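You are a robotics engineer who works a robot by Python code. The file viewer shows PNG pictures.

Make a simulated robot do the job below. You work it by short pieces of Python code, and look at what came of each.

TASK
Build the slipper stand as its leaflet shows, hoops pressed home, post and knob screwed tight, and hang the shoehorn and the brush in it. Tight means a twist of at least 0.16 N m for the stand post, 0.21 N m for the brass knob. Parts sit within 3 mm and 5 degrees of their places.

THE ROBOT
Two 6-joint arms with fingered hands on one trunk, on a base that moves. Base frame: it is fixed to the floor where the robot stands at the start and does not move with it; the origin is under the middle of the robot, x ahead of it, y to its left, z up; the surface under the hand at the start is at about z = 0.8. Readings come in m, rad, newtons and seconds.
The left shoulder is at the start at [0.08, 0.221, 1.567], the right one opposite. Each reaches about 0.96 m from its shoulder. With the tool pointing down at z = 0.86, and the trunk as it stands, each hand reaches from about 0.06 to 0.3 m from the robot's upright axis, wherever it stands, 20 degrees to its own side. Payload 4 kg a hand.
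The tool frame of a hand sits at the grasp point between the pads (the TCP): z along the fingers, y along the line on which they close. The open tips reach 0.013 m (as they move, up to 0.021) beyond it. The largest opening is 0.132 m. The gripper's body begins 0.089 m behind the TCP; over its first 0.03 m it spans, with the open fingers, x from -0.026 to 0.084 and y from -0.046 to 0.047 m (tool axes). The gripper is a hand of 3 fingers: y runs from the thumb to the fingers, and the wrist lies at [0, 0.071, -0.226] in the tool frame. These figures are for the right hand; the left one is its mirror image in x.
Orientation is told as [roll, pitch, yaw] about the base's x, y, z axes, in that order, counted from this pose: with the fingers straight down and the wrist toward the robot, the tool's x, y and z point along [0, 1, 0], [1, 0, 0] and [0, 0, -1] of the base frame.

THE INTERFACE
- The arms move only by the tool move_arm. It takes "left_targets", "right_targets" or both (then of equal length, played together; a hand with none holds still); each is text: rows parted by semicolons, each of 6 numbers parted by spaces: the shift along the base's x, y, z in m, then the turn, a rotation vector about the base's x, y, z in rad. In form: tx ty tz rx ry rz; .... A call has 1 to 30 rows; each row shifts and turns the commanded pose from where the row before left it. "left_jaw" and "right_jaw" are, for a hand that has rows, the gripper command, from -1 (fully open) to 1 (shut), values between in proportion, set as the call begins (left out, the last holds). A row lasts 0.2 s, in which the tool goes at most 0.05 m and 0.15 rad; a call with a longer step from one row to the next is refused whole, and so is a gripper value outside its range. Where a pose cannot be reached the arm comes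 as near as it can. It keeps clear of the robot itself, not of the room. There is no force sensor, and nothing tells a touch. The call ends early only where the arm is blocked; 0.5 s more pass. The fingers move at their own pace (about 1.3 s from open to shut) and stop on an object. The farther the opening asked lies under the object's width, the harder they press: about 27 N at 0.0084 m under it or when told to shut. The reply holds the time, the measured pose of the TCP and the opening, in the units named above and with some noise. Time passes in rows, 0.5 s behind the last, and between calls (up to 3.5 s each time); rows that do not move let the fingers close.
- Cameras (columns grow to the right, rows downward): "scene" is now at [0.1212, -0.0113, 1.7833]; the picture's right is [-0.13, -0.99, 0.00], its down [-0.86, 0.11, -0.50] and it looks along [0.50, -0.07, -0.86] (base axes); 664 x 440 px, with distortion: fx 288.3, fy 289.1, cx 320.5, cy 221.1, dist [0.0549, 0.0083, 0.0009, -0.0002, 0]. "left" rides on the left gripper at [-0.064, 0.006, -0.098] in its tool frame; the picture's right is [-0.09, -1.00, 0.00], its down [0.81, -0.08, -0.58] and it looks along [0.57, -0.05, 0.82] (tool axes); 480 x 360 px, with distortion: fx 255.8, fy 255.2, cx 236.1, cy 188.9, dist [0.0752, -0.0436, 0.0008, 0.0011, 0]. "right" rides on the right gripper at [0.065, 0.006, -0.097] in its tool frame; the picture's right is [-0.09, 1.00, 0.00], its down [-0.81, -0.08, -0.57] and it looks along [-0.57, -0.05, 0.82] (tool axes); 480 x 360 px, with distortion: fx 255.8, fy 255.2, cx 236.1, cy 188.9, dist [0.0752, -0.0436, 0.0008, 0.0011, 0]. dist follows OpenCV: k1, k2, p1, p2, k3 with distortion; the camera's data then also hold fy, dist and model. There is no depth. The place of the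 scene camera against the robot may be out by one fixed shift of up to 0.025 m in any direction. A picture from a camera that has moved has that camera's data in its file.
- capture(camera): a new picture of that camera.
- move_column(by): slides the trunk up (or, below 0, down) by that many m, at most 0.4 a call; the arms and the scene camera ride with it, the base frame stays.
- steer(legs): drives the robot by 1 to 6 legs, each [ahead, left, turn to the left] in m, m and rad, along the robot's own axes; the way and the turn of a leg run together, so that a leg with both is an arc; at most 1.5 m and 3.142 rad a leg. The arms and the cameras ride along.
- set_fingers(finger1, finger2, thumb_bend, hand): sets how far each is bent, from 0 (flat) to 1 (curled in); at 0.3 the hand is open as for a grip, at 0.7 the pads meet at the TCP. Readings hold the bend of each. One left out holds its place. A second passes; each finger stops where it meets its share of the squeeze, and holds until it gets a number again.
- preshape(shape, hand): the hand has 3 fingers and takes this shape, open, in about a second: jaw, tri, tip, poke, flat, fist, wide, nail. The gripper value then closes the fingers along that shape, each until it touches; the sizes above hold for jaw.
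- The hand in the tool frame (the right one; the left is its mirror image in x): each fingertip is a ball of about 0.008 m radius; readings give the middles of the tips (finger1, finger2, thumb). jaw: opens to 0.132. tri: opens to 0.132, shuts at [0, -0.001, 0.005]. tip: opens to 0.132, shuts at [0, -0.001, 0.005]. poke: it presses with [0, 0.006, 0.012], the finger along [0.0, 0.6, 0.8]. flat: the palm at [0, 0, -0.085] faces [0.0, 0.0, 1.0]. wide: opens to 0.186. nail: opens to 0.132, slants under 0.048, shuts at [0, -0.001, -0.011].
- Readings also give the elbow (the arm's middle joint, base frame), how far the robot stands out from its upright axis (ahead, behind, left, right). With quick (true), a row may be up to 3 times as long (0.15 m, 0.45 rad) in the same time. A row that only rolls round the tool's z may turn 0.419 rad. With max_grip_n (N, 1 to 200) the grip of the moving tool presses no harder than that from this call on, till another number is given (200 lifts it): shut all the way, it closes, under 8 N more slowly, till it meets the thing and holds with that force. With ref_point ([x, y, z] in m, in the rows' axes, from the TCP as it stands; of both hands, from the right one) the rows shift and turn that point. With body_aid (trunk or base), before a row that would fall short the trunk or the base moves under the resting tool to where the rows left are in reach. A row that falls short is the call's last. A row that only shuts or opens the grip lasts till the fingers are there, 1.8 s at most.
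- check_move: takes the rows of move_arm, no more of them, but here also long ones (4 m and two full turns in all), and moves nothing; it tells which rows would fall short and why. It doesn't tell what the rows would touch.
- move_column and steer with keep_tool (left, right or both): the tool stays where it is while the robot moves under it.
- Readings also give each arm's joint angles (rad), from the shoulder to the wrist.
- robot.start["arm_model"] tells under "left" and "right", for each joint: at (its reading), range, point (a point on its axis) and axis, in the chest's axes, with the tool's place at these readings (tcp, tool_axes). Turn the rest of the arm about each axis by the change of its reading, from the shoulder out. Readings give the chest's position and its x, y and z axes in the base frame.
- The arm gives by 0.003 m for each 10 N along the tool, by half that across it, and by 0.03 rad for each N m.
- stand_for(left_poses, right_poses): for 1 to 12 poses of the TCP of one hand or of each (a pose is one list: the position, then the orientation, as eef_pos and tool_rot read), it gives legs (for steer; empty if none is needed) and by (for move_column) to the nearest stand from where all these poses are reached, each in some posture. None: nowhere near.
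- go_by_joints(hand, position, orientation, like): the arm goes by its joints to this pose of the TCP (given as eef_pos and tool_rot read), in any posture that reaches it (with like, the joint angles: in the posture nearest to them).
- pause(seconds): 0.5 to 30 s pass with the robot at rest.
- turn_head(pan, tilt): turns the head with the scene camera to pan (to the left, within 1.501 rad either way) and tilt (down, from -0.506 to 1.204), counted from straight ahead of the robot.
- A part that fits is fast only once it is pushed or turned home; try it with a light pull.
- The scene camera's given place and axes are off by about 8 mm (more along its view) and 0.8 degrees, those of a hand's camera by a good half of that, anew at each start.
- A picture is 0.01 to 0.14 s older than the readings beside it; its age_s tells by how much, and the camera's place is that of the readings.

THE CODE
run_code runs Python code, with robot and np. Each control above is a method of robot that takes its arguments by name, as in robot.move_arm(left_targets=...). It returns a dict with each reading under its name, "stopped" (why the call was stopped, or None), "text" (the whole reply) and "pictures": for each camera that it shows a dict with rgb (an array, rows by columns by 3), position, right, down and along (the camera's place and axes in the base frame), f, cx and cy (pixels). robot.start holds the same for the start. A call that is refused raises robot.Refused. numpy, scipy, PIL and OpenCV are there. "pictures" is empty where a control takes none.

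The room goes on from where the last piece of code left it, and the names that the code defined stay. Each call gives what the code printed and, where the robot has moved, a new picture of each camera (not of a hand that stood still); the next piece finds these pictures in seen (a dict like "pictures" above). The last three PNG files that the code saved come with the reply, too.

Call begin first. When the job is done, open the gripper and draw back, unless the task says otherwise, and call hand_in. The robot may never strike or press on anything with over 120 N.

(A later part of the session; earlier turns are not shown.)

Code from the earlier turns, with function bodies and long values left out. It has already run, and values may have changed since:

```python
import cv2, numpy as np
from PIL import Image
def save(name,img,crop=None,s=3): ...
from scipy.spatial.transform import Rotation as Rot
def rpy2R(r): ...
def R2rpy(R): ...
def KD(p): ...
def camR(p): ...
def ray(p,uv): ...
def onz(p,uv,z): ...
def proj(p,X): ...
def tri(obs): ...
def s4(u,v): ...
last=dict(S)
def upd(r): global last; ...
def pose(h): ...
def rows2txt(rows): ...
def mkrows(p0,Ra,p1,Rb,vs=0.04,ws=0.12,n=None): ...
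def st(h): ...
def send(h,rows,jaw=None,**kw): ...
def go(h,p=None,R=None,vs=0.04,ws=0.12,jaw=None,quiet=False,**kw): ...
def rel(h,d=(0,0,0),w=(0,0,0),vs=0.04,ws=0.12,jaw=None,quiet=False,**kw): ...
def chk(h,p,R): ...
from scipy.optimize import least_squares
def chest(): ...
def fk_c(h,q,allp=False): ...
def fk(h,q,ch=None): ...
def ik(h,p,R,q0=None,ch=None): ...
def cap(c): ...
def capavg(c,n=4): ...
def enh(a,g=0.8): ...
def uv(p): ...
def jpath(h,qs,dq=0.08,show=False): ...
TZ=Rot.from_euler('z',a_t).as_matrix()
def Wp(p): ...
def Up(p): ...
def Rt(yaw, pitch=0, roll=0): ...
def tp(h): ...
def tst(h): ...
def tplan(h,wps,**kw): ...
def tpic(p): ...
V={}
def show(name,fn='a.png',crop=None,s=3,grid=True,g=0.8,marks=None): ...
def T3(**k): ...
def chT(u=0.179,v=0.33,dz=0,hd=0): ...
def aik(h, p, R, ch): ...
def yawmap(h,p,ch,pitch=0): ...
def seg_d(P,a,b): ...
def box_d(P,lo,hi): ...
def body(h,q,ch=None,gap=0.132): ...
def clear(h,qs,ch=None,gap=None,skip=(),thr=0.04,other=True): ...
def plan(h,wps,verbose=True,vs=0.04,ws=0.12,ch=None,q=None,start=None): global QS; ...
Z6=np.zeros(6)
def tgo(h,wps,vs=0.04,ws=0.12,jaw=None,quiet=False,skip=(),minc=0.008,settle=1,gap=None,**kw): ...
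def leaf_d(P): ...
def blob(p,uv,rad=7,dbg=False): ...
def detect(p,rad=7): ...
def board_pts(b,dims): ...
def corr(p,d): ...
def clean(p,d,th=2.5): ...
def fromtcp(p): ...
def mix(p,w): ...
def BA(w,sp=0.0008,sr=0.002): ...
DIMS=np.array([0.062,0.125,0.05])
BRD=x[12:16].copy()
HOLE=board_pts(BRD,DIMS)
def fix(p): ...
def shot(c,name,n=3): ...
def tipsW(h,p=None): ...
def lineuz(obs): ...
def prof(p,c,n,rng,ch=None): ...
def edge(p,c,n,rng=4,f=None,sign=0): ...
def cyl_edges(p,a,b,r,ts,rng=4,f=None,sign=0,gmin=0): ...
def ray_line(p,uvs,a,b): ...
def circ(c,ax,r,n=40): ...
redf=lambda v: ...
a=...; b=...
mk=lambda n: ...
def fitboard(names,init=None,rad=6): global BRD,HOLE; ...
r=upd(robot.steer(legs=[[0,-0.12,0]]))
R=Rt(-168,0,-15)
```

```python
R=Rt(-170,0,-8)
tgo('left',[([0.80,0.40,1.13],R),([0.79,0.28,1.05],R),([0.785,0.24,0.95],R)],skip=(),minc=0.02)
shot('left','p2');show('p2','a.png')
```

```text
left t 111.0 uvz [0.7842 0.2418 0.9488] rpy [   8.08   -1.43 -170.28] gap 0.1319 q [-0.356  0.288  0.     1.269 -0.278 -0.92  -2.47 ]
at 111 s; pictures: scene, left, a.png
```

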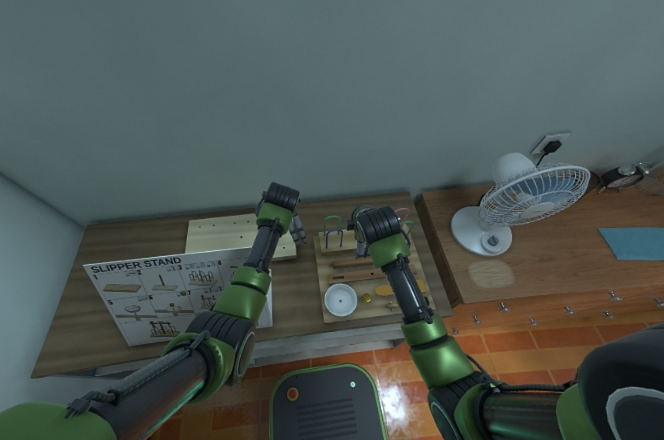

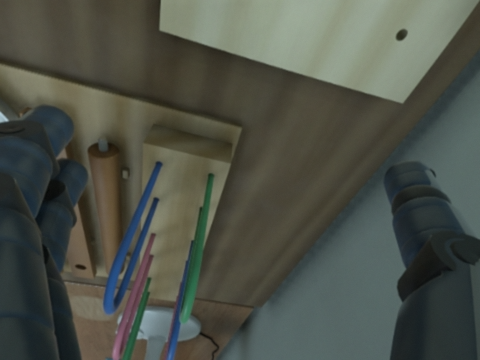

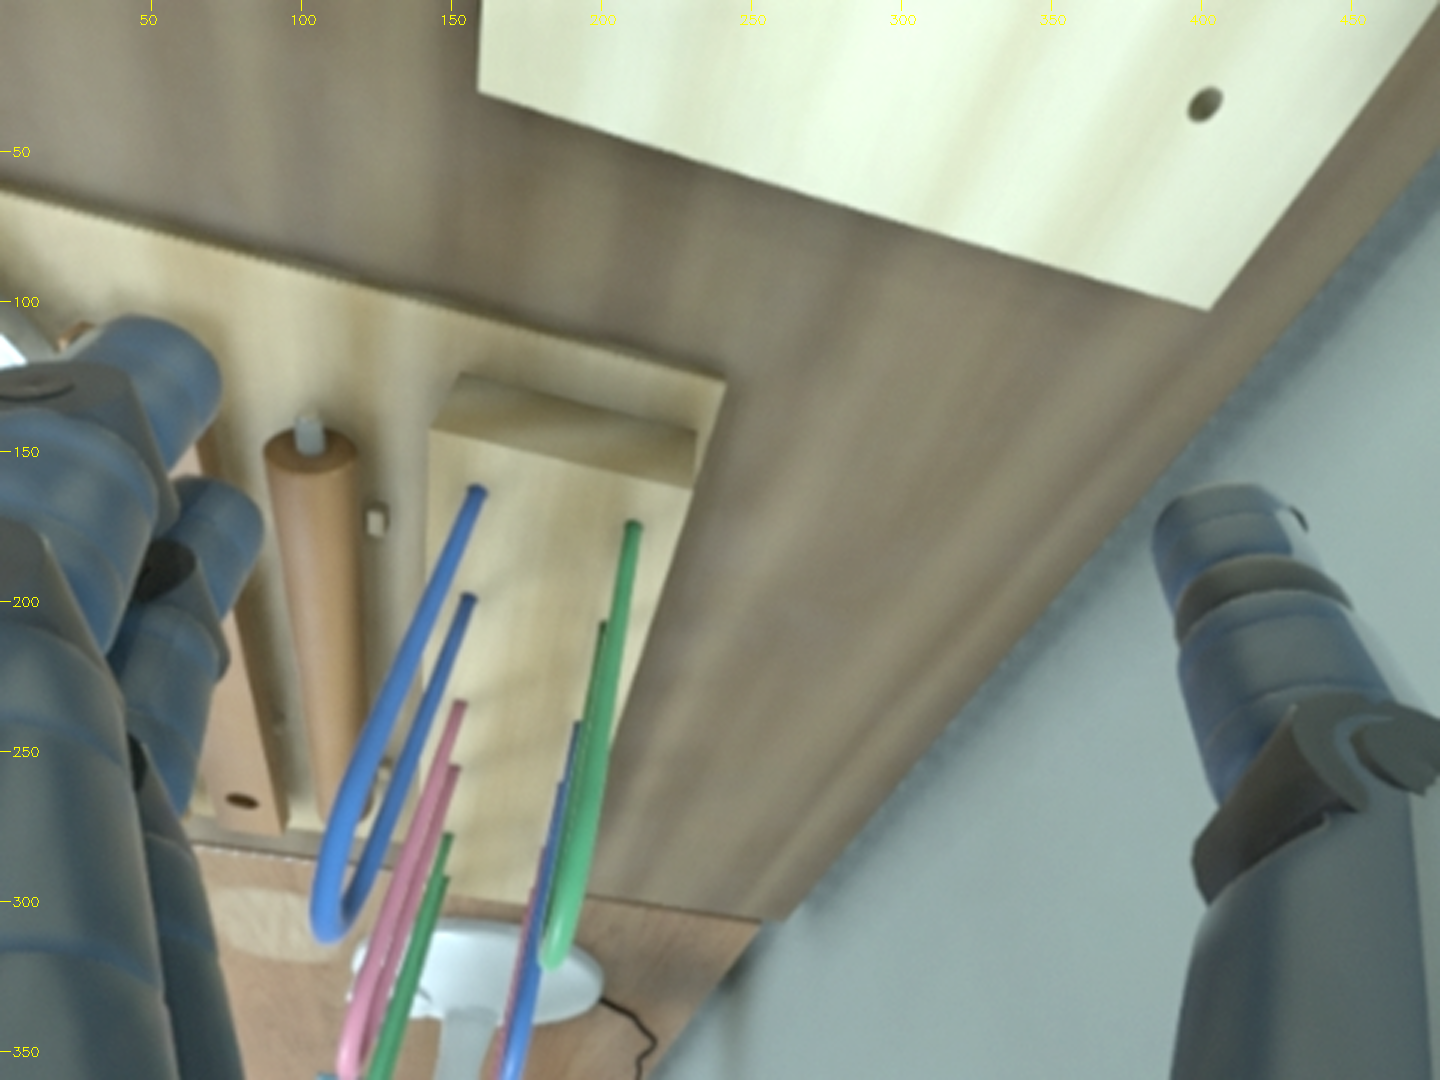

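```python
for n,k in dict(
 rack_fl_top=dict(p2=(430,428),t4=(1056,533),t5=(875,366)),
 rack_fl_bot=dict(p2=(462,372),t4=(1038,512)),
 bar_fr=dict(p2=(281,835),t4=(449,428),t3=(678,622)),
 bar_fl=dict(p1=(770,481),t4=(1043,378),t5=(990,228)),
 bar_nl=dict(p1=(843,476),t4=(1046,318),t5=(1047,178)),
 bar_c=dict(p1=(800,33),t4=(735,375)),
 brushhole=dict(p2=(241,801),t4=(508,393)),
 tray_fl=dict(p2=(725,381),t5=(781,472),cr5=(475,308)),
 blueL=dict(p2=(477,490),t4=(1016,561),t5=(828,356)),
 blueR=dict(p2=(468,597),t4=(918,568),t5=(762,280),p1=(511,376)),
 pinkL=dict(p2=(459,704),t4=(796,576),t5=(669,175),p1=(458,173)),
 greenL=dict(p2=(633,525),t4=(1009,643),t5=(756,421)),
 stud=dict(p2=(309,420),t4=(1011,444),t5=(912,263),p1=(687,456)),
 knob=dict(p1=(1054,131),t4=(801,191)),
 dish=dict(p1=(985,373),t4=(980,186),t5=(1116,14)),
 ).items():
    print(n,*T3(**k))
spec={'p1':np.linspace(0.5,0.97,12),'p2':np.linspace(0.6,0.97,10),'t4':np.linspace(0.03,0.97,16),'t5':np.linspace(0.6,0.97,10),'p0':np.linspace(0.3,0.97,12)}
for it in range(2):
    E={n:cyl_edges(V[n],a,b,r if isinstance(r,float) else 0.013,ts,4,redf,-1,1) for n,ts in spec.items()}
    def f(x):
        a_=np.array([x[0],-0.11,x[1]]);b_=np.array([x[2],0.13,x[1]]);return np.concatenate([ray_line(V[n],E[n],a_,b_)-x[3] for n in E])*1000
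    s=least_squares(f,[a[0],a[2],b[0],0.013],loss='cauchy',f_scale=0.5,x_scale=0.001);x=s.x;a=np.array([x[0],-0.11,x[1]]);b=np.array([x[2],0.13,x[1]]);print(x,np.median(abs(s.fun)))
```

```text
rack_fl_top [0.7157 0.1637 0.842 ] [array([-0.4, -0.3]), array([0.2, 0. ]), array([-0.4, -0.1])]
rack_fl_bot [0.7166 0.1652 0.811 ] [array([-0.5, -0.5]), array([-0.2,  0.3])]
bar_fr [ 0.6378 -0.1451  0.8268] [array([-0. , -0.1]), array([-0.1, -0.1]), array([0.1, 0.2])]
bar_fl [0.6383 0.1539 0.828 ] [array([0.8, 0.1]), array([-0.5,  0.2]), array([-0.2,  0.6])]
bar_nl [0.6091 0.1528 0.8305] [array([ 0.4, -0.1]), array([ 0.5, -0.2]), array([-0.7,  0.1])]
bar_c [0.623  0.0045 0.8267] [array([ 0. , -0.1]), array([0., 0.])]
brushhole [ 0.6223 -0.1106  0.8279] [array([-0., -0.]), array([-0.,  0.])]
tray_fl [0.7996 0.1832 0.8067] [array([ 0.1, -0.2]), array([-0.3,  0.2]), array([-0.1, -0.5])]
blueL [0.7299 0.1442 0.8422] [array([-0.6, -0.2]), array([-0.2, -0.1]), array([-0.3,  0.4])]
blueR [0.7298 0.094  0.8423] [array([-0.3,  0. ]), array([-0.1, -0.2]), array([-0.6,  0.5]), array([0.7, 0.1])]
pinkL [0.7296 0.0294 0.8428] [array([-0.2, -0.2]), array([0., 0.]), array([-0.8, -0.1]), array([0.7, 0.7])]
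greenL [0.7798 0.1442 0.8424] [array([-0.4, -0. ]), array([-0.2, -0.2]), array([-0.2,  0.4])]
stud [0.6727 0.1418 0.8231] [array([-1.2, -0.8]), array([-1.3,  0.6]), array([0.2, 0.4]), array([0.1, 0.5])]
knob [0.5445 0.0389 0.8277] [array([-0.3,  1. ]), array([-0.6, -0. ])]
dish [0.5505 0.1233 0.8106] [array([0.3, 0.2]), array([-0.1, -0.1]), array([-0.4,  0.3])]
[0.6708 0.8245 0.6738 0.0128] 0.33848974355834505
[0.6708 0.8242 0.6738 0.0128] 0.3895211805817478
at 111 s; pictures: none, as the robot has not moved
```

```python
def servo(h,p,R,tol=0.0006,n=2,**kw):
    tgo(h,[(p,R)],quiet=True,**kw)
    for i in range(n):
        p0,Ra=tp(h)
        if np.linalg.norm(p0-p)<tol and np.linalg.norm(Rot.from_matrix(R@Ra.T).as_rotvec())<0.004: break
        kw.pop('jaw',None);tgo(h,[(p,R)],quiet=True,**kw)
    tst(h)
Rp=Rt(180,3,0)
tgo('right',[([0.673,0.062,0.97],Rp)],skip=('rack',),jaw=0.54)
servo('right',np.array([0.673,0.062,0.865]),Rp,skip=('rack',),vs=0.02)
s_=shot('right','p3');print(s_['tool'][0],tipsW('right',s_))
E=cyl_edges(s_,a,b,0.013,np.linspace(0.45,0.97,14),8,redf,-1,1)
show('p3','a.png',marks=np.vstack([proj(s_,circ(b,b-a,0.013,16)),proj(s_,tipsW('right',s_)),E]))
def f(x): return (ray_line(s_,E,a+[x[0],0,0],b+[x[0],0,0])-x[1])*1000
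print(least_squares(f,[0,0.013],loss='cauchy',f_scale=0.3,x_scale=0.001).x)
```

```text
right t 112.9 uvz [0.6731 0.0636 0.9695] rpy [   0.     -2.69 -179.62] gap 0.0295 q [-0.206 -0.059  0.     1.765 -0.141 -1.066 -2.911]
right t 115.8 uvz [0.6731 0.0629 0.8648] rpy [  0.    -3.15 179.98] gap 0.0295 q [-0.204 -0.019  0.     1.419 -0.18  -0.773 -2.845]
[0.6726 0.0624 0.8656] [[0.6493 0.0507 0.8622]
 [0.6491 0.0741 0.8614]
 [0.6964 0.0624 0.8595]]
[-0.0007  0.0127]
at 116 s; pictures: scene, right, a.png
```

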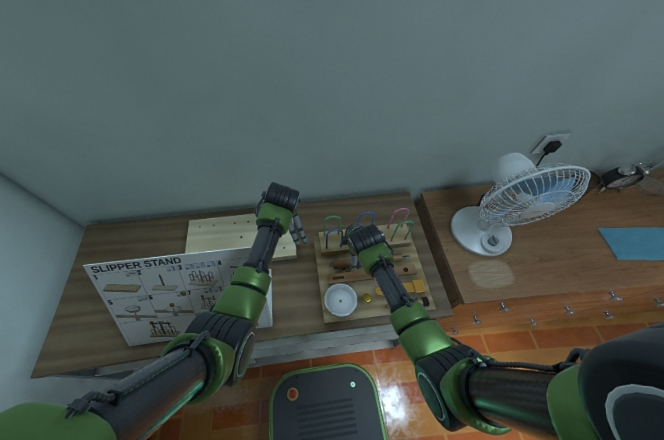

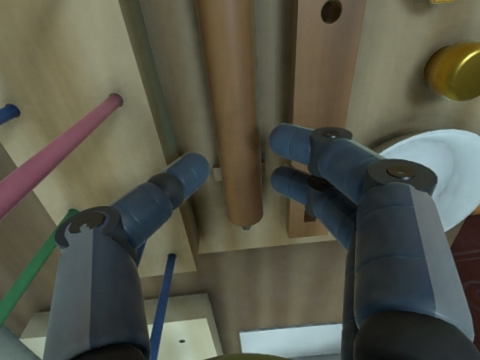

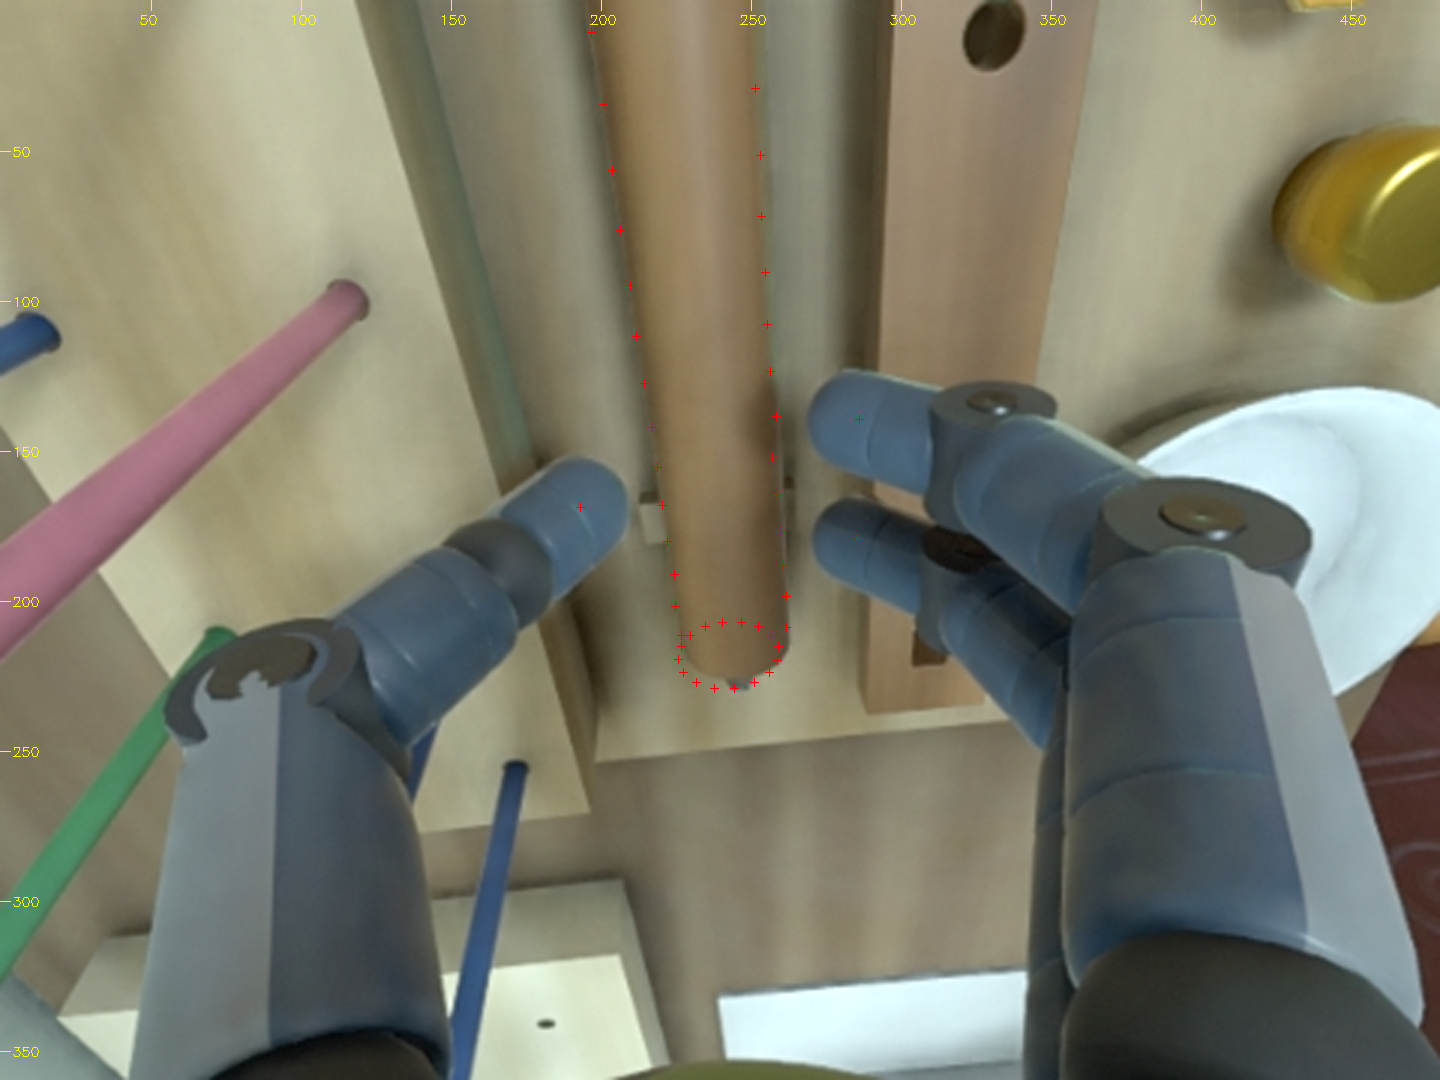

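```python
def trel(h,d=(0,0,0),w=(0,0,0),vs=0.04,ws=0.12,jaw=None,settle=1,quiet=False,ref=None,**kw):
    d=TZ@np.array(d,float);w=TZ@np.array(w,float)
    n=max(1,int(np.ceil(max(np.linalg.norm(d)/vs,np.linalg.norm(w)/ws)-1e-9)))
    if ref is not None: kw['ref_point']=list(TZ@np.array(ref,float))
    r=send(h,[np.r_[d/n,w/n]]*n+[Z6]*settle,jaw,**kw)
    if 'out of reach' in r['text'] or 'blocked' in r['text']: print([l for l in r['text'].split('\n') if 'reach' in l or 'block' in l])
    if not quiet: tst(h)
    return r
def grip(h,j,**kw):
    r=send(h,[Z6],jaw=j,**kw);send(h,[Z6]);tst(h);print('  tips',np.array(last[h+'_fingertips']).tolist());return r
trel('right',(0,0,-0.027),vs=0.01)
trel('right',(0,0,-0.008),vs=0.003);print(tipsW('right'))
shot('right','p4')
r=grip('right',1);print(r['text'])
shot('right','p5');shot('left','p6')
Image.fromarray(np.hstack([show('p4',None,s=2),show('p5',None,s=2)])).save('a.png')
```

```text
right t 116.8 uvz [0.6736 0.0626 0.838 ] rpy [ -0.06  -2.81 179.98] gap 0.0295 q [-0.208  0.003  0.     1.309 -0.204 -0.682 -2.812]
right t 118.2 uvz [0.6708 0.0631 0.8331] rpy [   0.     -2.29 -179.96] gap 0.0301 q [-0.208  0.005  0.     1.285 -0.216 -0.654 -2.8  ]
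[[0.6476 0.0514 0.8292]
 [0.6474 0.0749 0.8296]
 [0.6925 0.0626 0.8287]]
right t 119.7 uvz [0.6739 0.0626 0.8313] rpy [  0.06  -2.81 179.87] gap 0.024 q [-0.208  0.012  0.     1.278 -0.211 -0.66  -2.803]
  tips [[0.0123, 0.0202, 0.0047], [-0.0108, 0.0196, 0.0052], [-0.0006, -0.016, 0.0017]]
time: 119.3
left_eef_pos: [0.8201, 0.0217, 0.9486]
left_tool_rot: [0.141, -0.025, 3.04]
left_finger_gap: 0.1319
left_shape: jaw
left_bend: [0.3, 0.3, 0.3]
left_fingertips: [[-0.0128, 0.0742, 0.0046], [0.0124, 0.074, 0.0053], [-0.0002, -0.0757, 0.0039]]
left_joint angles: [-0.356, 0.288, 0.0, 1.272, -0.276, -0.92, -2.471]
left_elbow: [0.4769, 0.26, 1.2193]
right_eef_pos: [0.6659, -0.1209, 0.8313]
right_tool_rot: [0.001, -0.049, 2.868]
right_finger_gap: 0.024
right_shape: jaw
right_bend: [0.63, 0.63, 0.63]
right_fingertips: [[0.0123, 0.0202, 0.0047], [-0.0108, 0.0196, 0.0052], [0.0004, -0.0172, 0.0029]]
right_joint angles: [-0.208, 0.01, 0.0, 1.278, -0.213, -0.66, -2.803]
right_elbow: [0.2884, -0.0849, 1.1934]
right joints allow a turn about the tool's z of: [5.934, 0.0]
trunk travel left (down, up): [-0.82, 0.02]
robot x, y, heading: [0.2262, 0.1519, -0.266]
stands out: [0.693, 0.29, 0.313, 0.306]
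chest position: [0.2297, 0.1499, 1.5677]
chest axes: [[0.9645, -0.2642, -0.0021], [0.2642, 0.9645, 0.0002], [0.002, -0.0008, 1.0]]
head pan, tilt: [-0.131, 1.038]
at 120 s; pictures: scene, right, a.png
```

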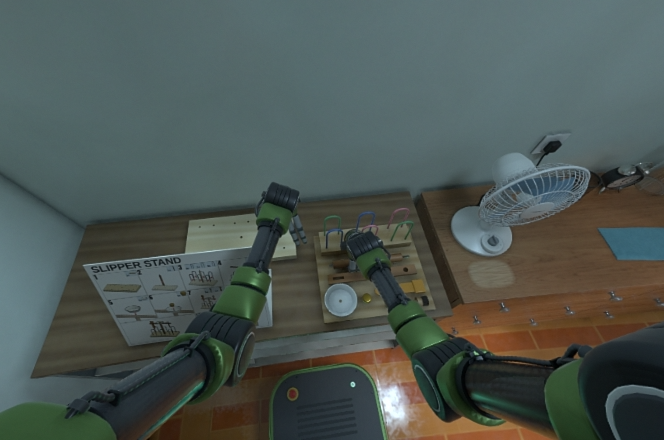

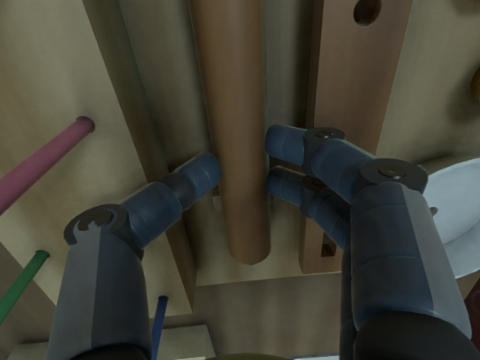

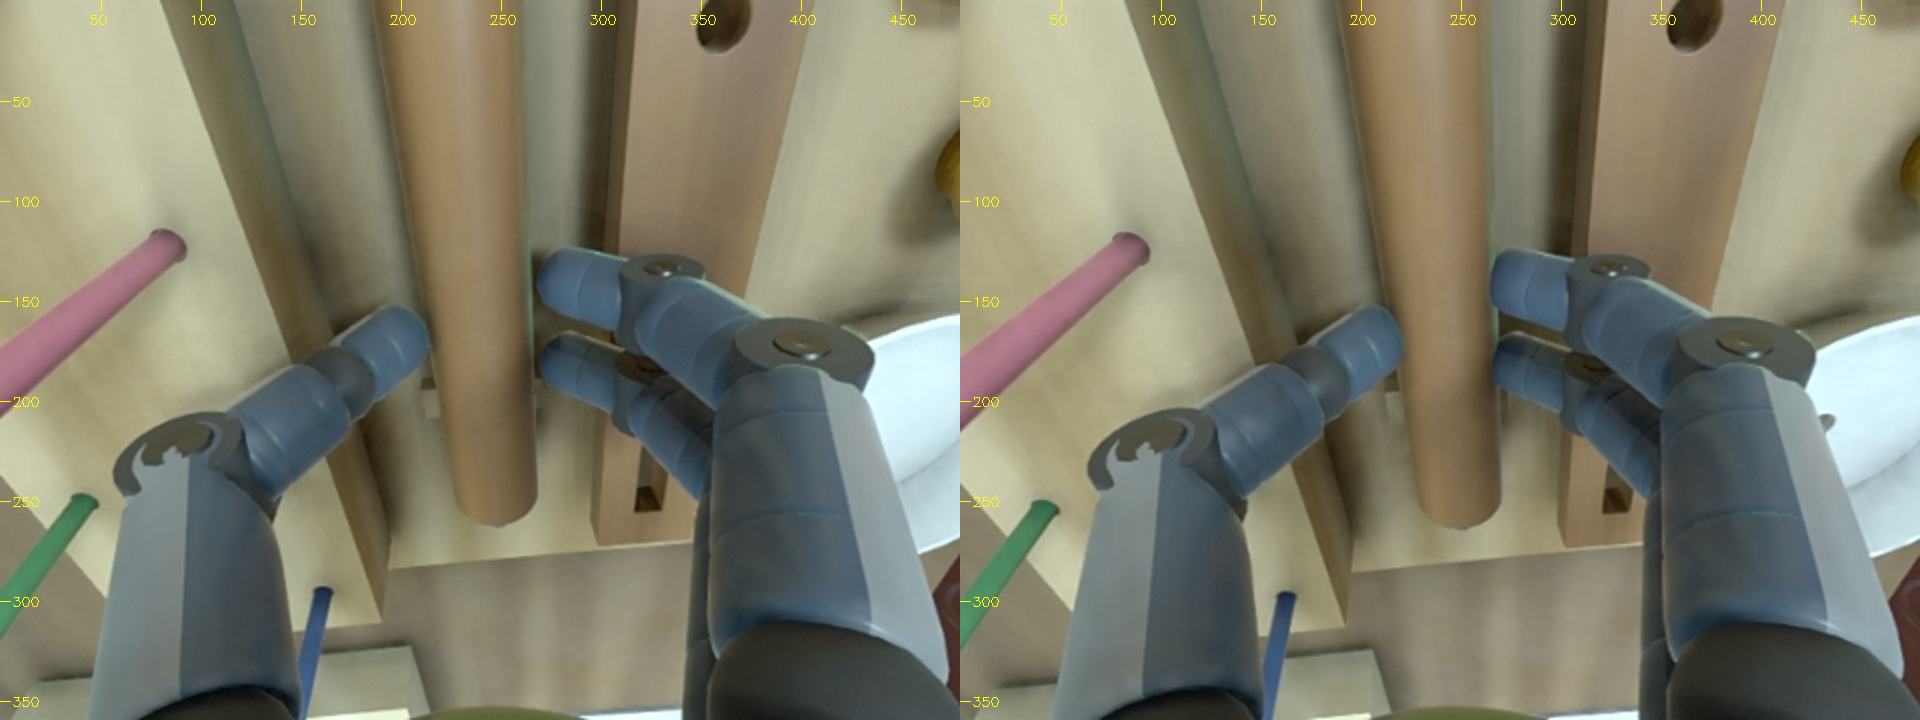

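```python
def tips(h): print('  tips',np.array(last[h+'_fingertips']).tolist(),last[h+'_bend'],last[h+'_finger_gap'])
send('right',[Z6]*2);tips('right')
trel('right',(0,0,0.018),vs=0.006);tips('right')
s_=shot('right','p7');l_=shot('left','p8')
send('right',[Z6]*5);tips('right')
s2_=shot('right','p9')
Image.fromarray(np.hstack([show('p7',None,s=2),show('p8',None,s=2)])).save('a.png')
```

```text
tips [[0.0123, 0.0202, 0.0047], [-0.0108, 0.0196, 0.0052], [-0.0006, -0.016, 0.0017]] [0.63, 0.63, 0.63] 0.024
right t 121.3 uvz [0.6728 0.0623 0.8472] rpy [ -0.06  -2.81 179.92] gap 0.0238 q [-0.206 -0.009  0.     1.353 -0.195 -0.712 -2.822]
  tips [[0.012, 0.02, 0.0047], [-0.0108, 0.0196, 0.0052], [-0.0006, -0.016, 0.0017]] [0.63, 0.63, 0.63] 0.0238
  tips [[0.012, 0.02, 0.0047], [-0.0108, 0.0196, 0.0052], [-0.0006, -0.016, 0.0017]] [0.63, 0.63, 0.63] 0.0238
at 122 s; pictures: scene, right, a.png
```

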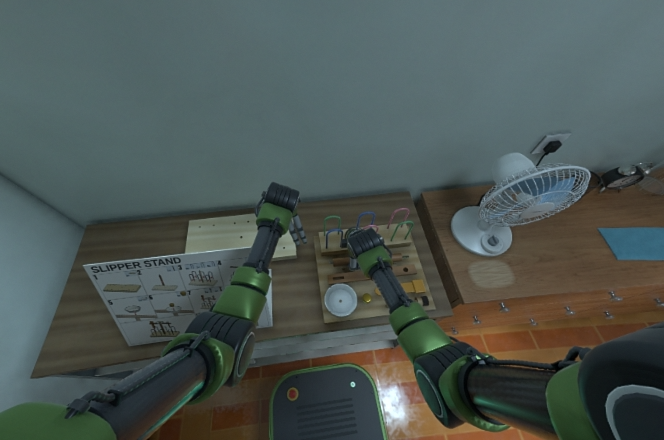

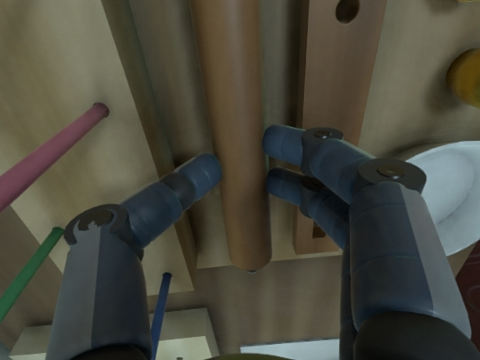

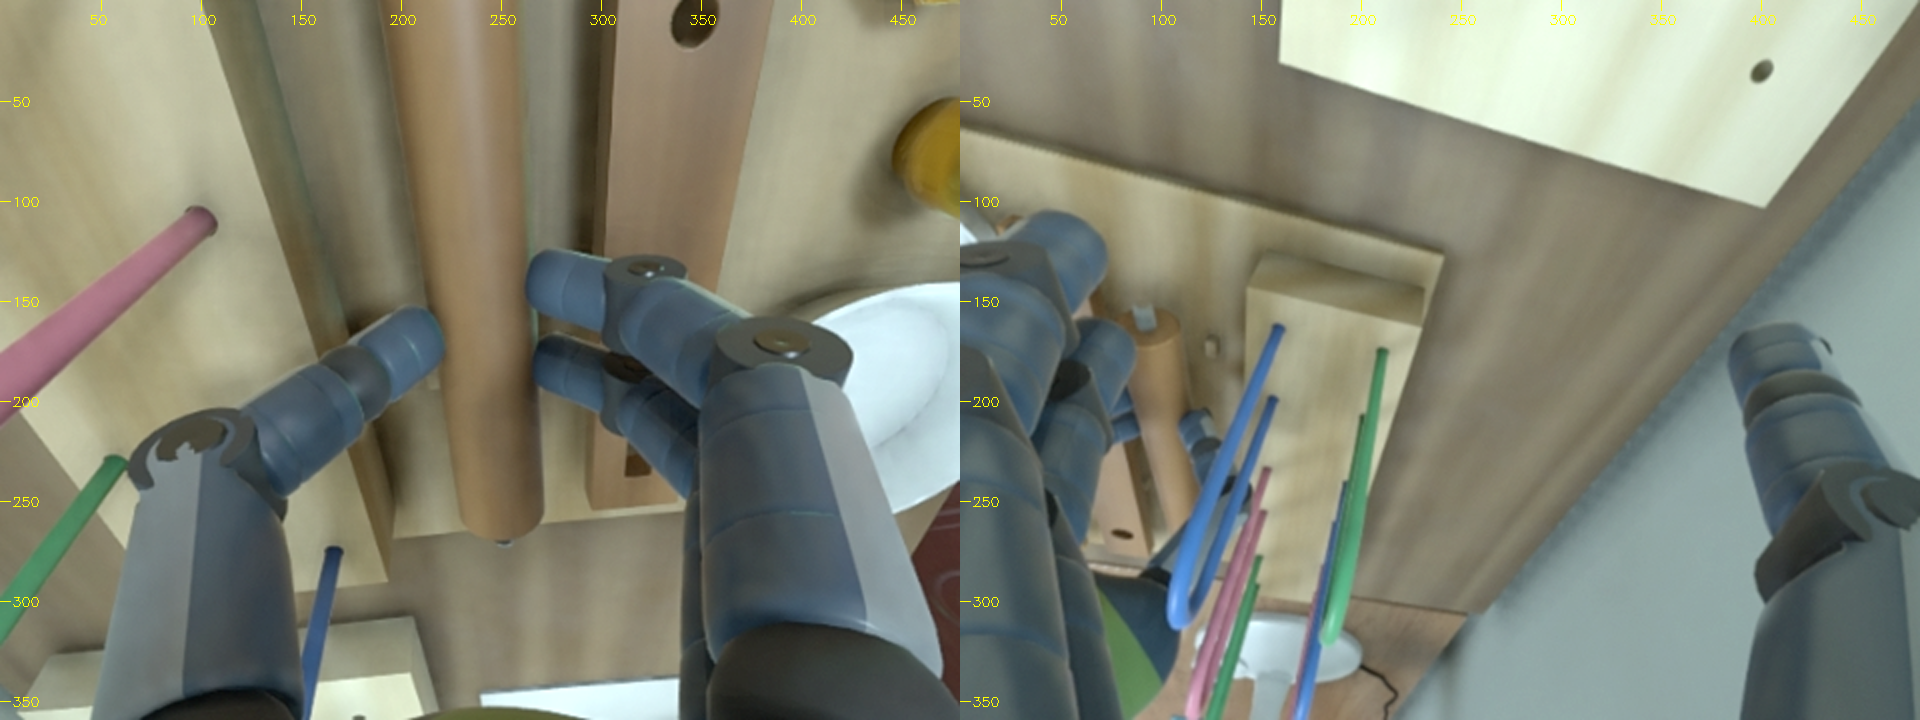

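```python
def fitcyl(spec,a,b,r=0.013,rng=6,f=redf,sign=-1,its=3,fixr=True,gmin=1):
    a=np.array(a,float);b=np.array(b,float)
    for it in range(its):
        E={n:cyl_edges(V[n],a,b,r,ts,rng if it==0 else 3,f,sign,gmin) for n,ts in spec.items()}
        ax=(b-a)/np.linalg.norm(b-a);e1=np.cross(ax,[0.3,0.5,0.81]);e1/=np.linalg.norm(e1);e2=np.cross(ax,e1)
        g=lambda x:(a+x[0]*e1+x[1]*e2,b+x[2]*e1+x[3]*e2)
        F=lambda x:np.r_[np.concatenate([ray_line(V[n],E[n],*g(x))-r-x[4] for n in E if len(E[n])])*1000,x[:4]*10,x[4]*(1e4 if fixr else 10)]
        s=least_squares(F,np.zeros(5),loss='cauchy',f_scale=0.3,x_scale=0.001);a,b=g(s.x);r+=s.x[4]
    print('cyl',a,b,'r %.4f'%r,'res',np.median(abs(s.fun)).round(2),{n:len(e) for n,e in E.items()})
    return a,b,E
print(tri([(V['p7'],(252,270)),(V['p8'],(91,154))]))
a2,b2,E=fitcyl({'p7':np.linspace(0.5,0.97,14),'p8':np.r_[np.linspace(0.85,0.98,5),np.linspace(0.2,0.55,8)]},[0.672,-0.11,0.825],[0.673,0.128,0.846])
mk=lambda n:np.vstack([proj(V[n],circ(a2,b2-a2,0.013,16)),proj(V[n],circ(b2,b2-a2,0.013,16)),np.array(E[n])])
Image.fromarray(np.hstack([show('p7',None,(150,0,330,300),4,marks=mk('p7')),show('p8',None,(30,140,230,340),6,marks=mk('p8'))])).save('a.png')
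```

```text
(array([0.6718, 0.1409, 0.8466]), [array([-1.2, -0.3]), array([-1.1, -0.2])])
cyl [ 0.6714 -0.1099  0.8229] [0.6718 0.1283 0.843 ] r 0.0130 res 0.1 {'p7': 26, 'p8': 18}
at 122 s; pictures: a.png
```

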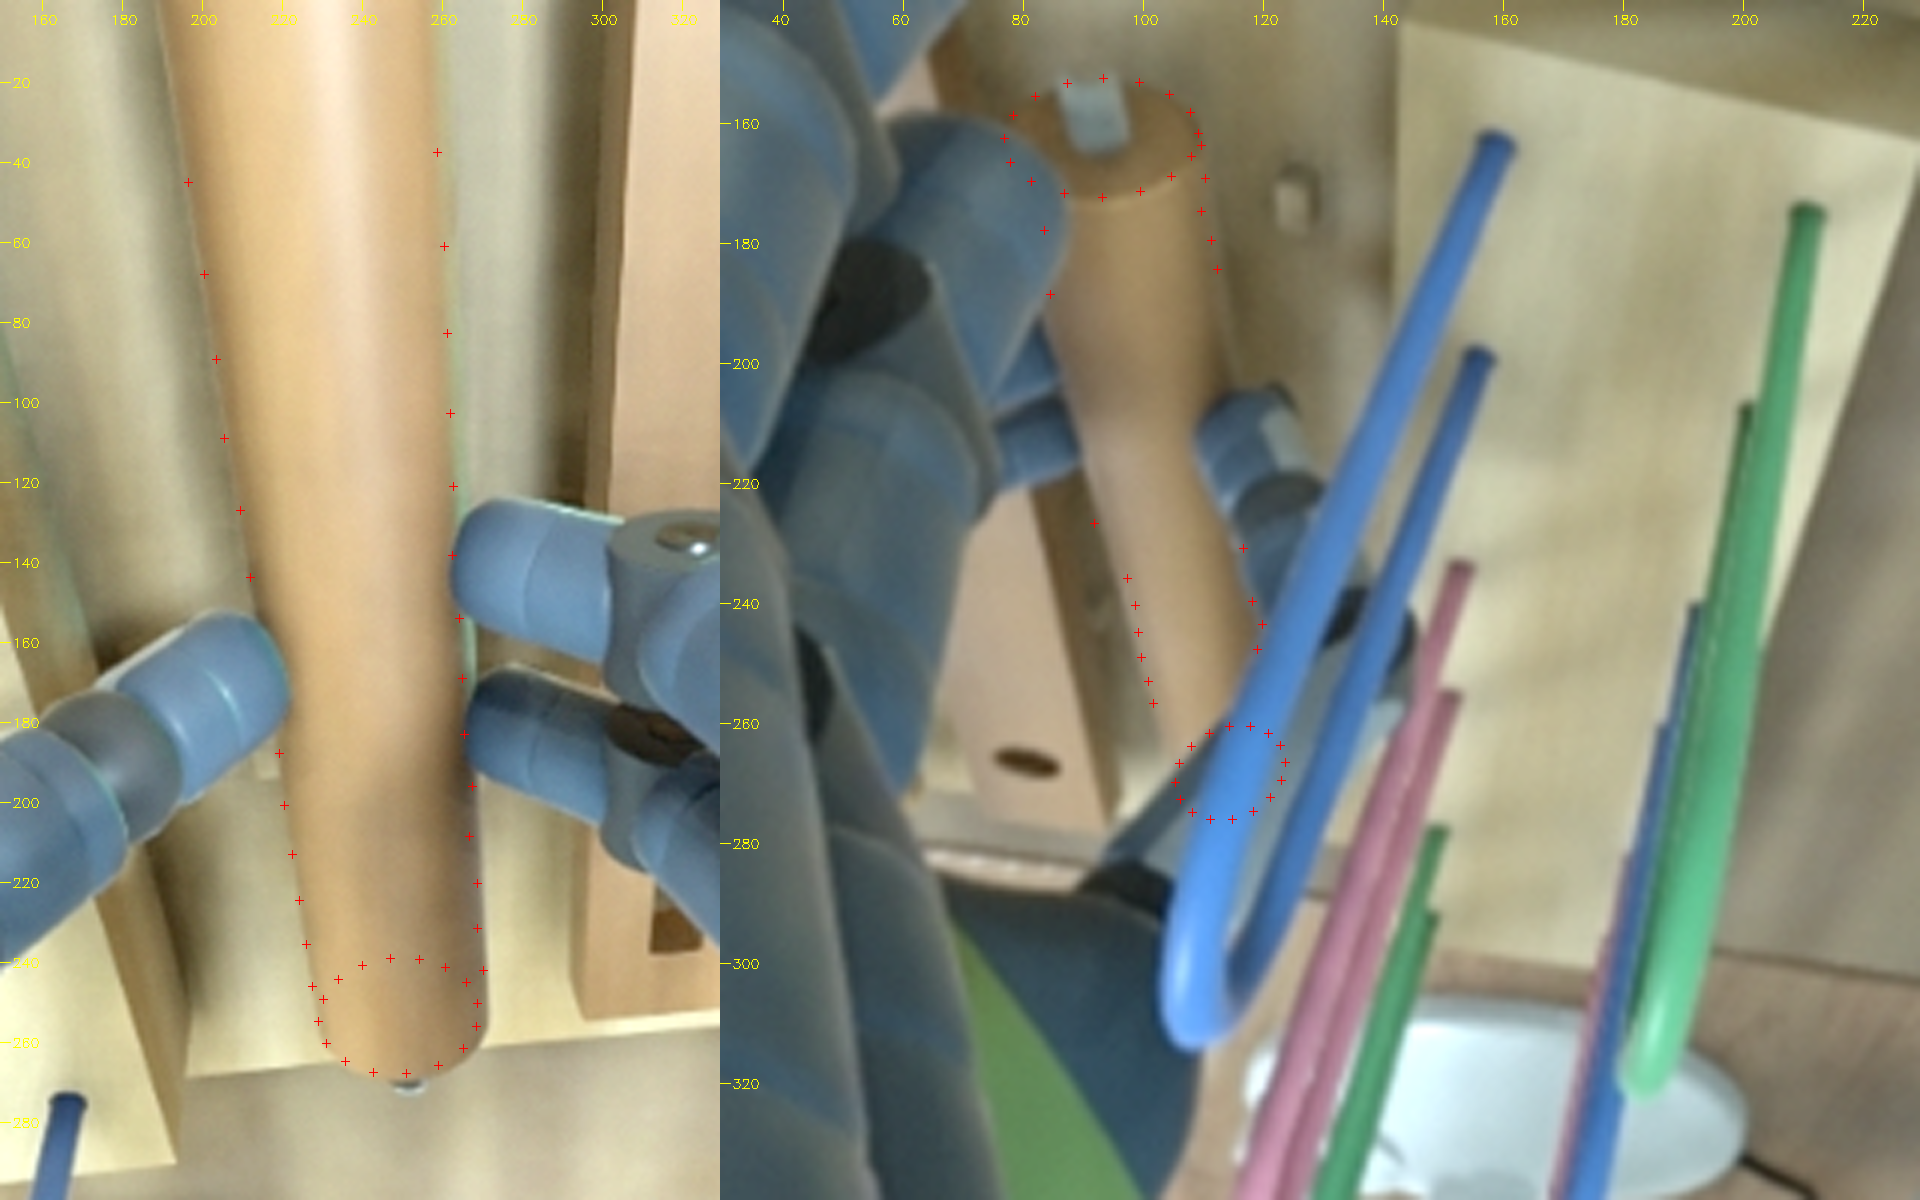

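```python
R=Rt(-170,0,-8)
tgo('left',[([0.80,0.28,1.05],R),([0.82,0.42,1.10],Rt(-165,0,-15))])
trel('right',(0,0,0.011),vs=0.005);tips('right')
p,Rr=tp('right');axp=np.array([0.6717,0.062,0.8484])
trel('right',w=np.radians(-24)*np.array([0,0.989,0.148]),ws=0.05,ref=axp-p);tips('right');print(tipsW('right'))
shot('right','p7');shot('left','p8')
Image.fromarray(np.hstack([show('p7',None,s=2),show('p8',None,(90,120,330,300),4)])).save('a.png')
```

```text
left t 125.1 uvz [0.8199 0.4206 1.1012] rpy [  14.44   -3.9  -165.12] gap 0.1319 q [ 0.059  0.346  0.     1.623  0.077 -1.3   -2.843]
right t 126.4 uvz [0.6741 0.0627 0.8595] rpy [  0.06  -2.81 179.92] gap 0.009 q [-0.208 -0.017  0.     1.4   -0.188 -0.75  -2.833]
  tips [[0.0129, 0.0046, 0.0014], [-0.0121, 0.0049, 0.0015], [-0.0002, -0.002, -0.0008]] [0.72, 0.72, 0.82] 0.009
right t 128.8 uvz [0.6685 0.0628 0.8593] rpy [ -0.86  20.86 176.2 ] gap 0.0003 q [-0.302 -0.202  0.     1.443 -1.009 -0.374 -1.969]
  tips [[0.0117, 0.0006, 0.0023], [-0.0124, 0.0014, 0.0037], [-0.0004, 0.0004, -0.0004]] [0.73, 0.73, 0.74] 0.0003
[[0.6681 0.0511 0.8568]
 [0.6693 0.0752 0.8555]
 [0.668  0.0632 0.8595]]
at 129 s; pictures: scene, right, left, a.png
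```

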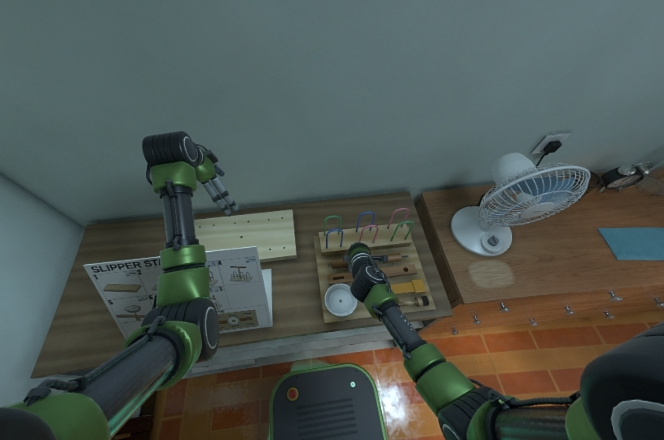

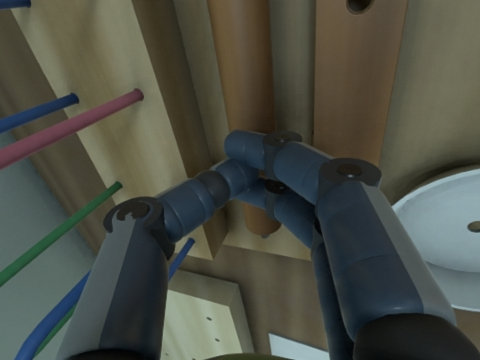

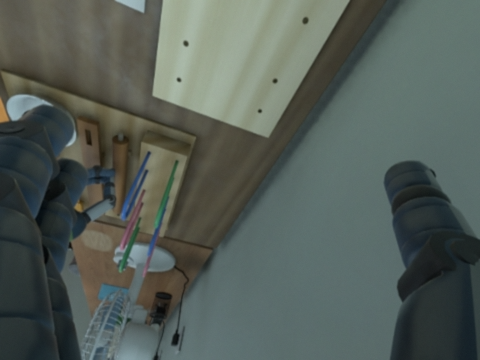

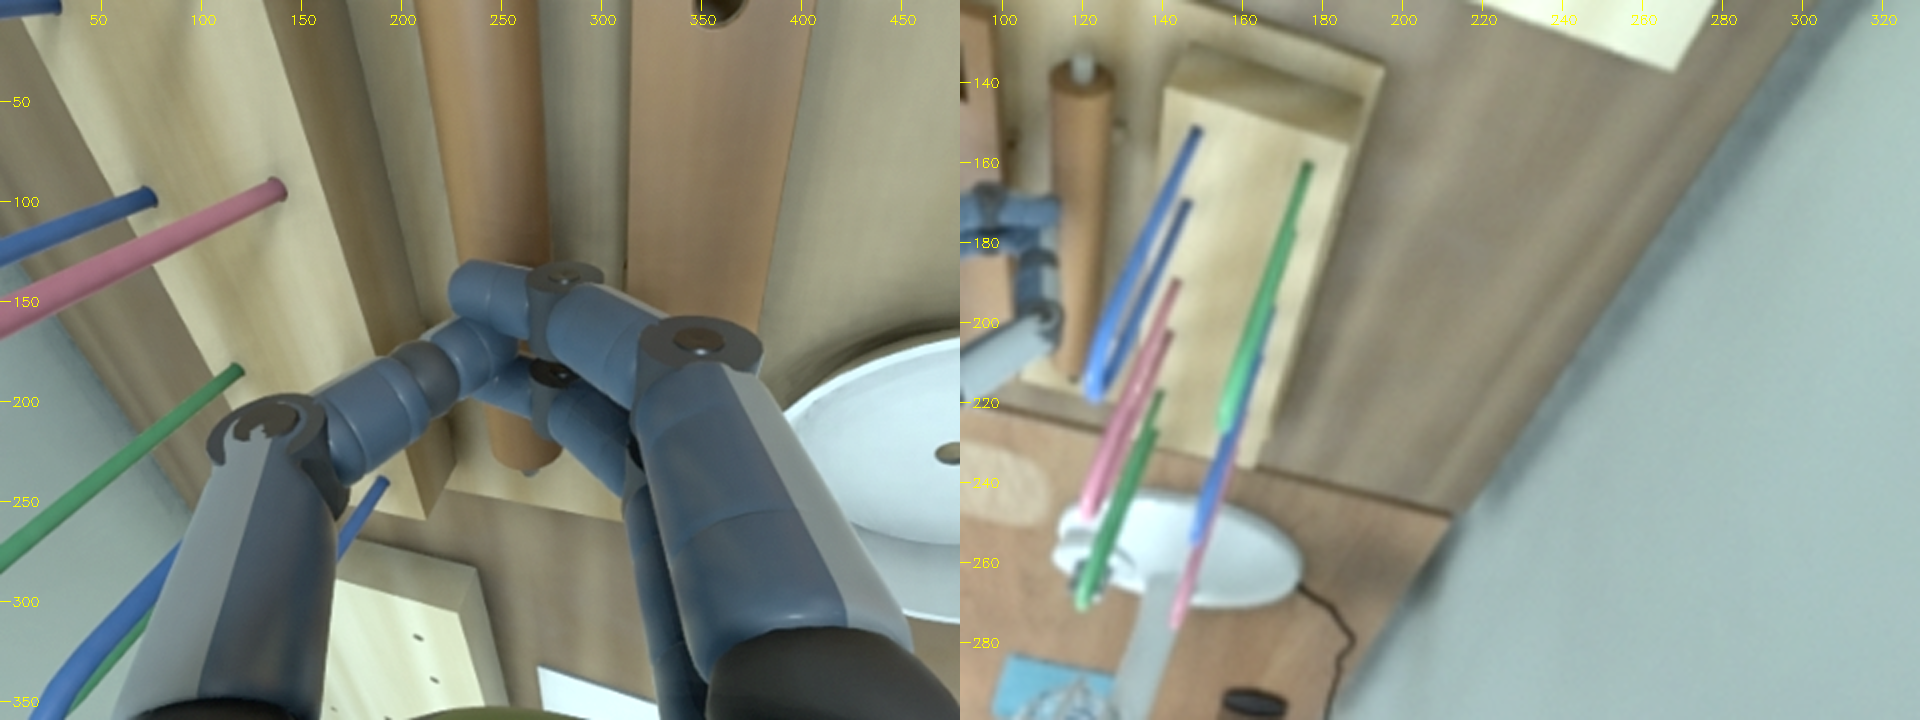

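```python
tgo('right',[([0.655,0.062,0.93],Rt(178,-12,0))],skip=('rack',),minc=0.0)
print(clear('right',[last['right_joint angles']],thr=0.1))
tgo('right',[([0.64,0.062,1.0],Rt(178,-10,0))],skip=('rack',))
tgo('left',[([0.82,0.50,1.16],Rt(-160,0,-10))])
r=upd(robot.steer(legs=[[0,-0.22,0]]));print(Up(r['chest position']))
send('right',[Z6]);tst('right');tst('left')
shot('right','q0');shot('left','q1')
a2,b2,E=fitcyl({'q0':np.linspace(0.03,0.4,10),'q1':np.linspace(0.5,0.98,10)},[0.671,-0.11,0.823],[0.673,0.128,0.823])
mk=lambda n:np.vstack([proj(V[n],circ(a2,b2-a2,0.013,16)),proj(V[n],circ(b2,b2-a2,0.013,16)),np.array(E[n]).reshape(-1,2)])
Image.fromarray(np.hstack([show('q0',None,s=2,marks=mk('q0')),show('q1',None,s=2,marks=mk('q1'))])).save('a.png')
```

```text
right t 130.0 uvz [0.6548 0.064  0.9309] rpy [ -0.4   12.09 177.92] gap 0.0003 q [-0.271 -0.239  0.     1.752 -0.398 -0.663 -2.621]
{'rack': (np.float64(0.033), 'finger', 0)}
right t 131.1 uvz [0.6398 0.0592 0.999 ] rpy [ -0.63   9.8  177.86] gap 0.0003 q [-0.264 -0.271  0.     1.993 -0.29  -0.895 -2.749]
left t 132.3 uvz [0.8198 0.5    1.1605] rpy [   9.51   -3.55 -160.41] gap 0.1319 q [ 0.169  0.428  0.     1.693  0.023 -1.464 -2.901]
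[ 0.1836 -0.0138  1.5673]
right t 135.7 uvz [ 0.6393 -0.1601  0.9993] rpy [ -0.63   9.8  177.86] gap 0.0003 q [-0.262 -0.274  0.     1.998 -0.29  -0.895 -2.751]
left t 135.7 uvz [0.8199 0.2805 1.1603] rpy [   9.4    -3.5  -160.18] gap 0.1319 q [ 0.168  0.426  0.     1.693  0.021 -1.464 -2.901]
cyl [ 0.6688 -0.1102  0.8195] [0.6797 0.1278 0.8415] r 0.0130 res 0.23 {'q0': 7, 'q1': 19}
at 136 s; pictures: scene, right, left, a.png
```

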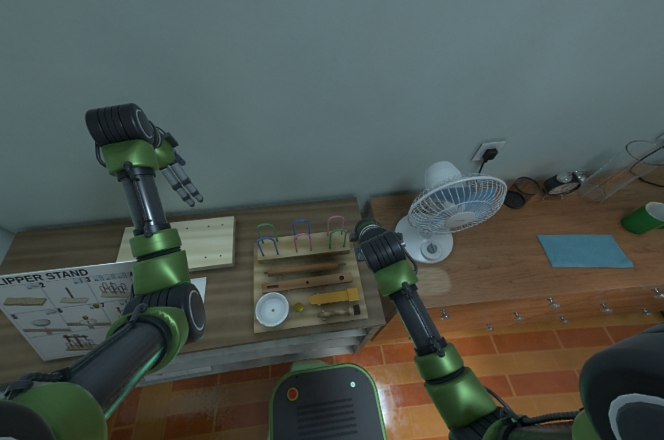

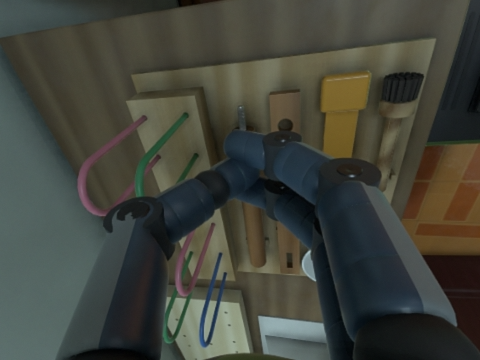

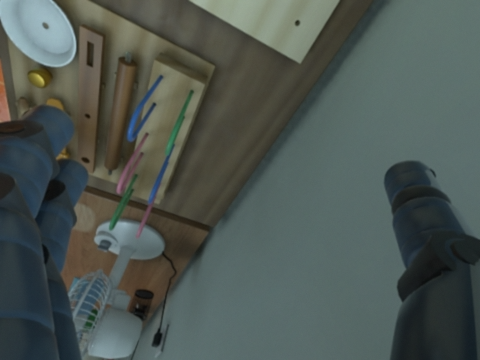

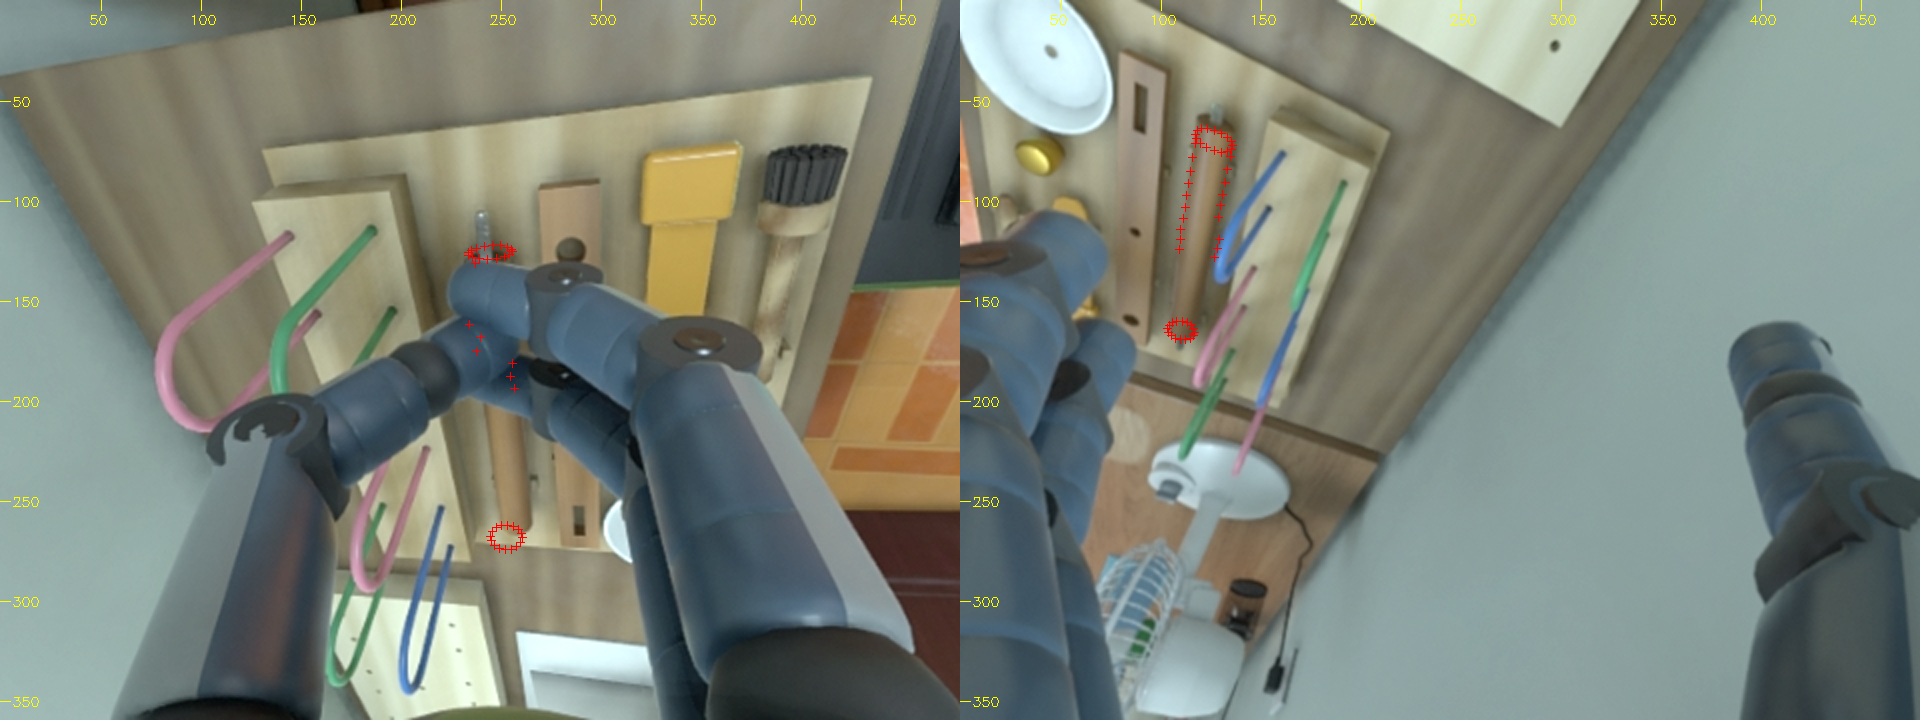

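```python
print(onz(V['q0'],(240.5,105.5),0.823),onz(V['q0'],(255.5,268),0.823),onz(V['q1'],(127.5,52.5),0.823))
Rq=Rt(180,-11,0)
servo('right',np.array([0.669,-0.175,0.87]),Rq,skip=('rack',),vs=0.03)
servo('right',np.array([0.671,-0.170,0.829]),Rq,skip=('rack',),vs=0.01,minc=0.003)
print(tipsW('right'))
shot('right','q2');shot('left','q3')
Image.fromarray(np.hstack([show('q2',None,s=2),show('q3',None,(60,110,180,230),6)])).save('a.png')
```

```text
[ 0.6701 -0.1352  0.823 ] [0.6794 0.152  0.823 ] [0.672  0.1445 0.823 ]
right t 138.4 uvz [ 0.671  -0.1753  0.8686] rpy [  -0.06   11.17 -179.85] gap 0.0003 q [-0.187 -0.168  0.     1.515 -0.321 -0.482 -2.737]
right t 141.0 uvz [ 0.6705 -0.1716  0.8282] rpy [  -0.06   10.54 -179.73] gap 0.0003 q [-0.195 -0.115  0.     1.335 -0.424 -0.375 -2.62 ]
[[ 0.6704 -0.1833  0.8258]
 [ 0.6698 -0.1592  0.8243]
 [ 0.6701 -0.1712  0.8285]]
at 141 s; pictures: scene, right, a.png
```

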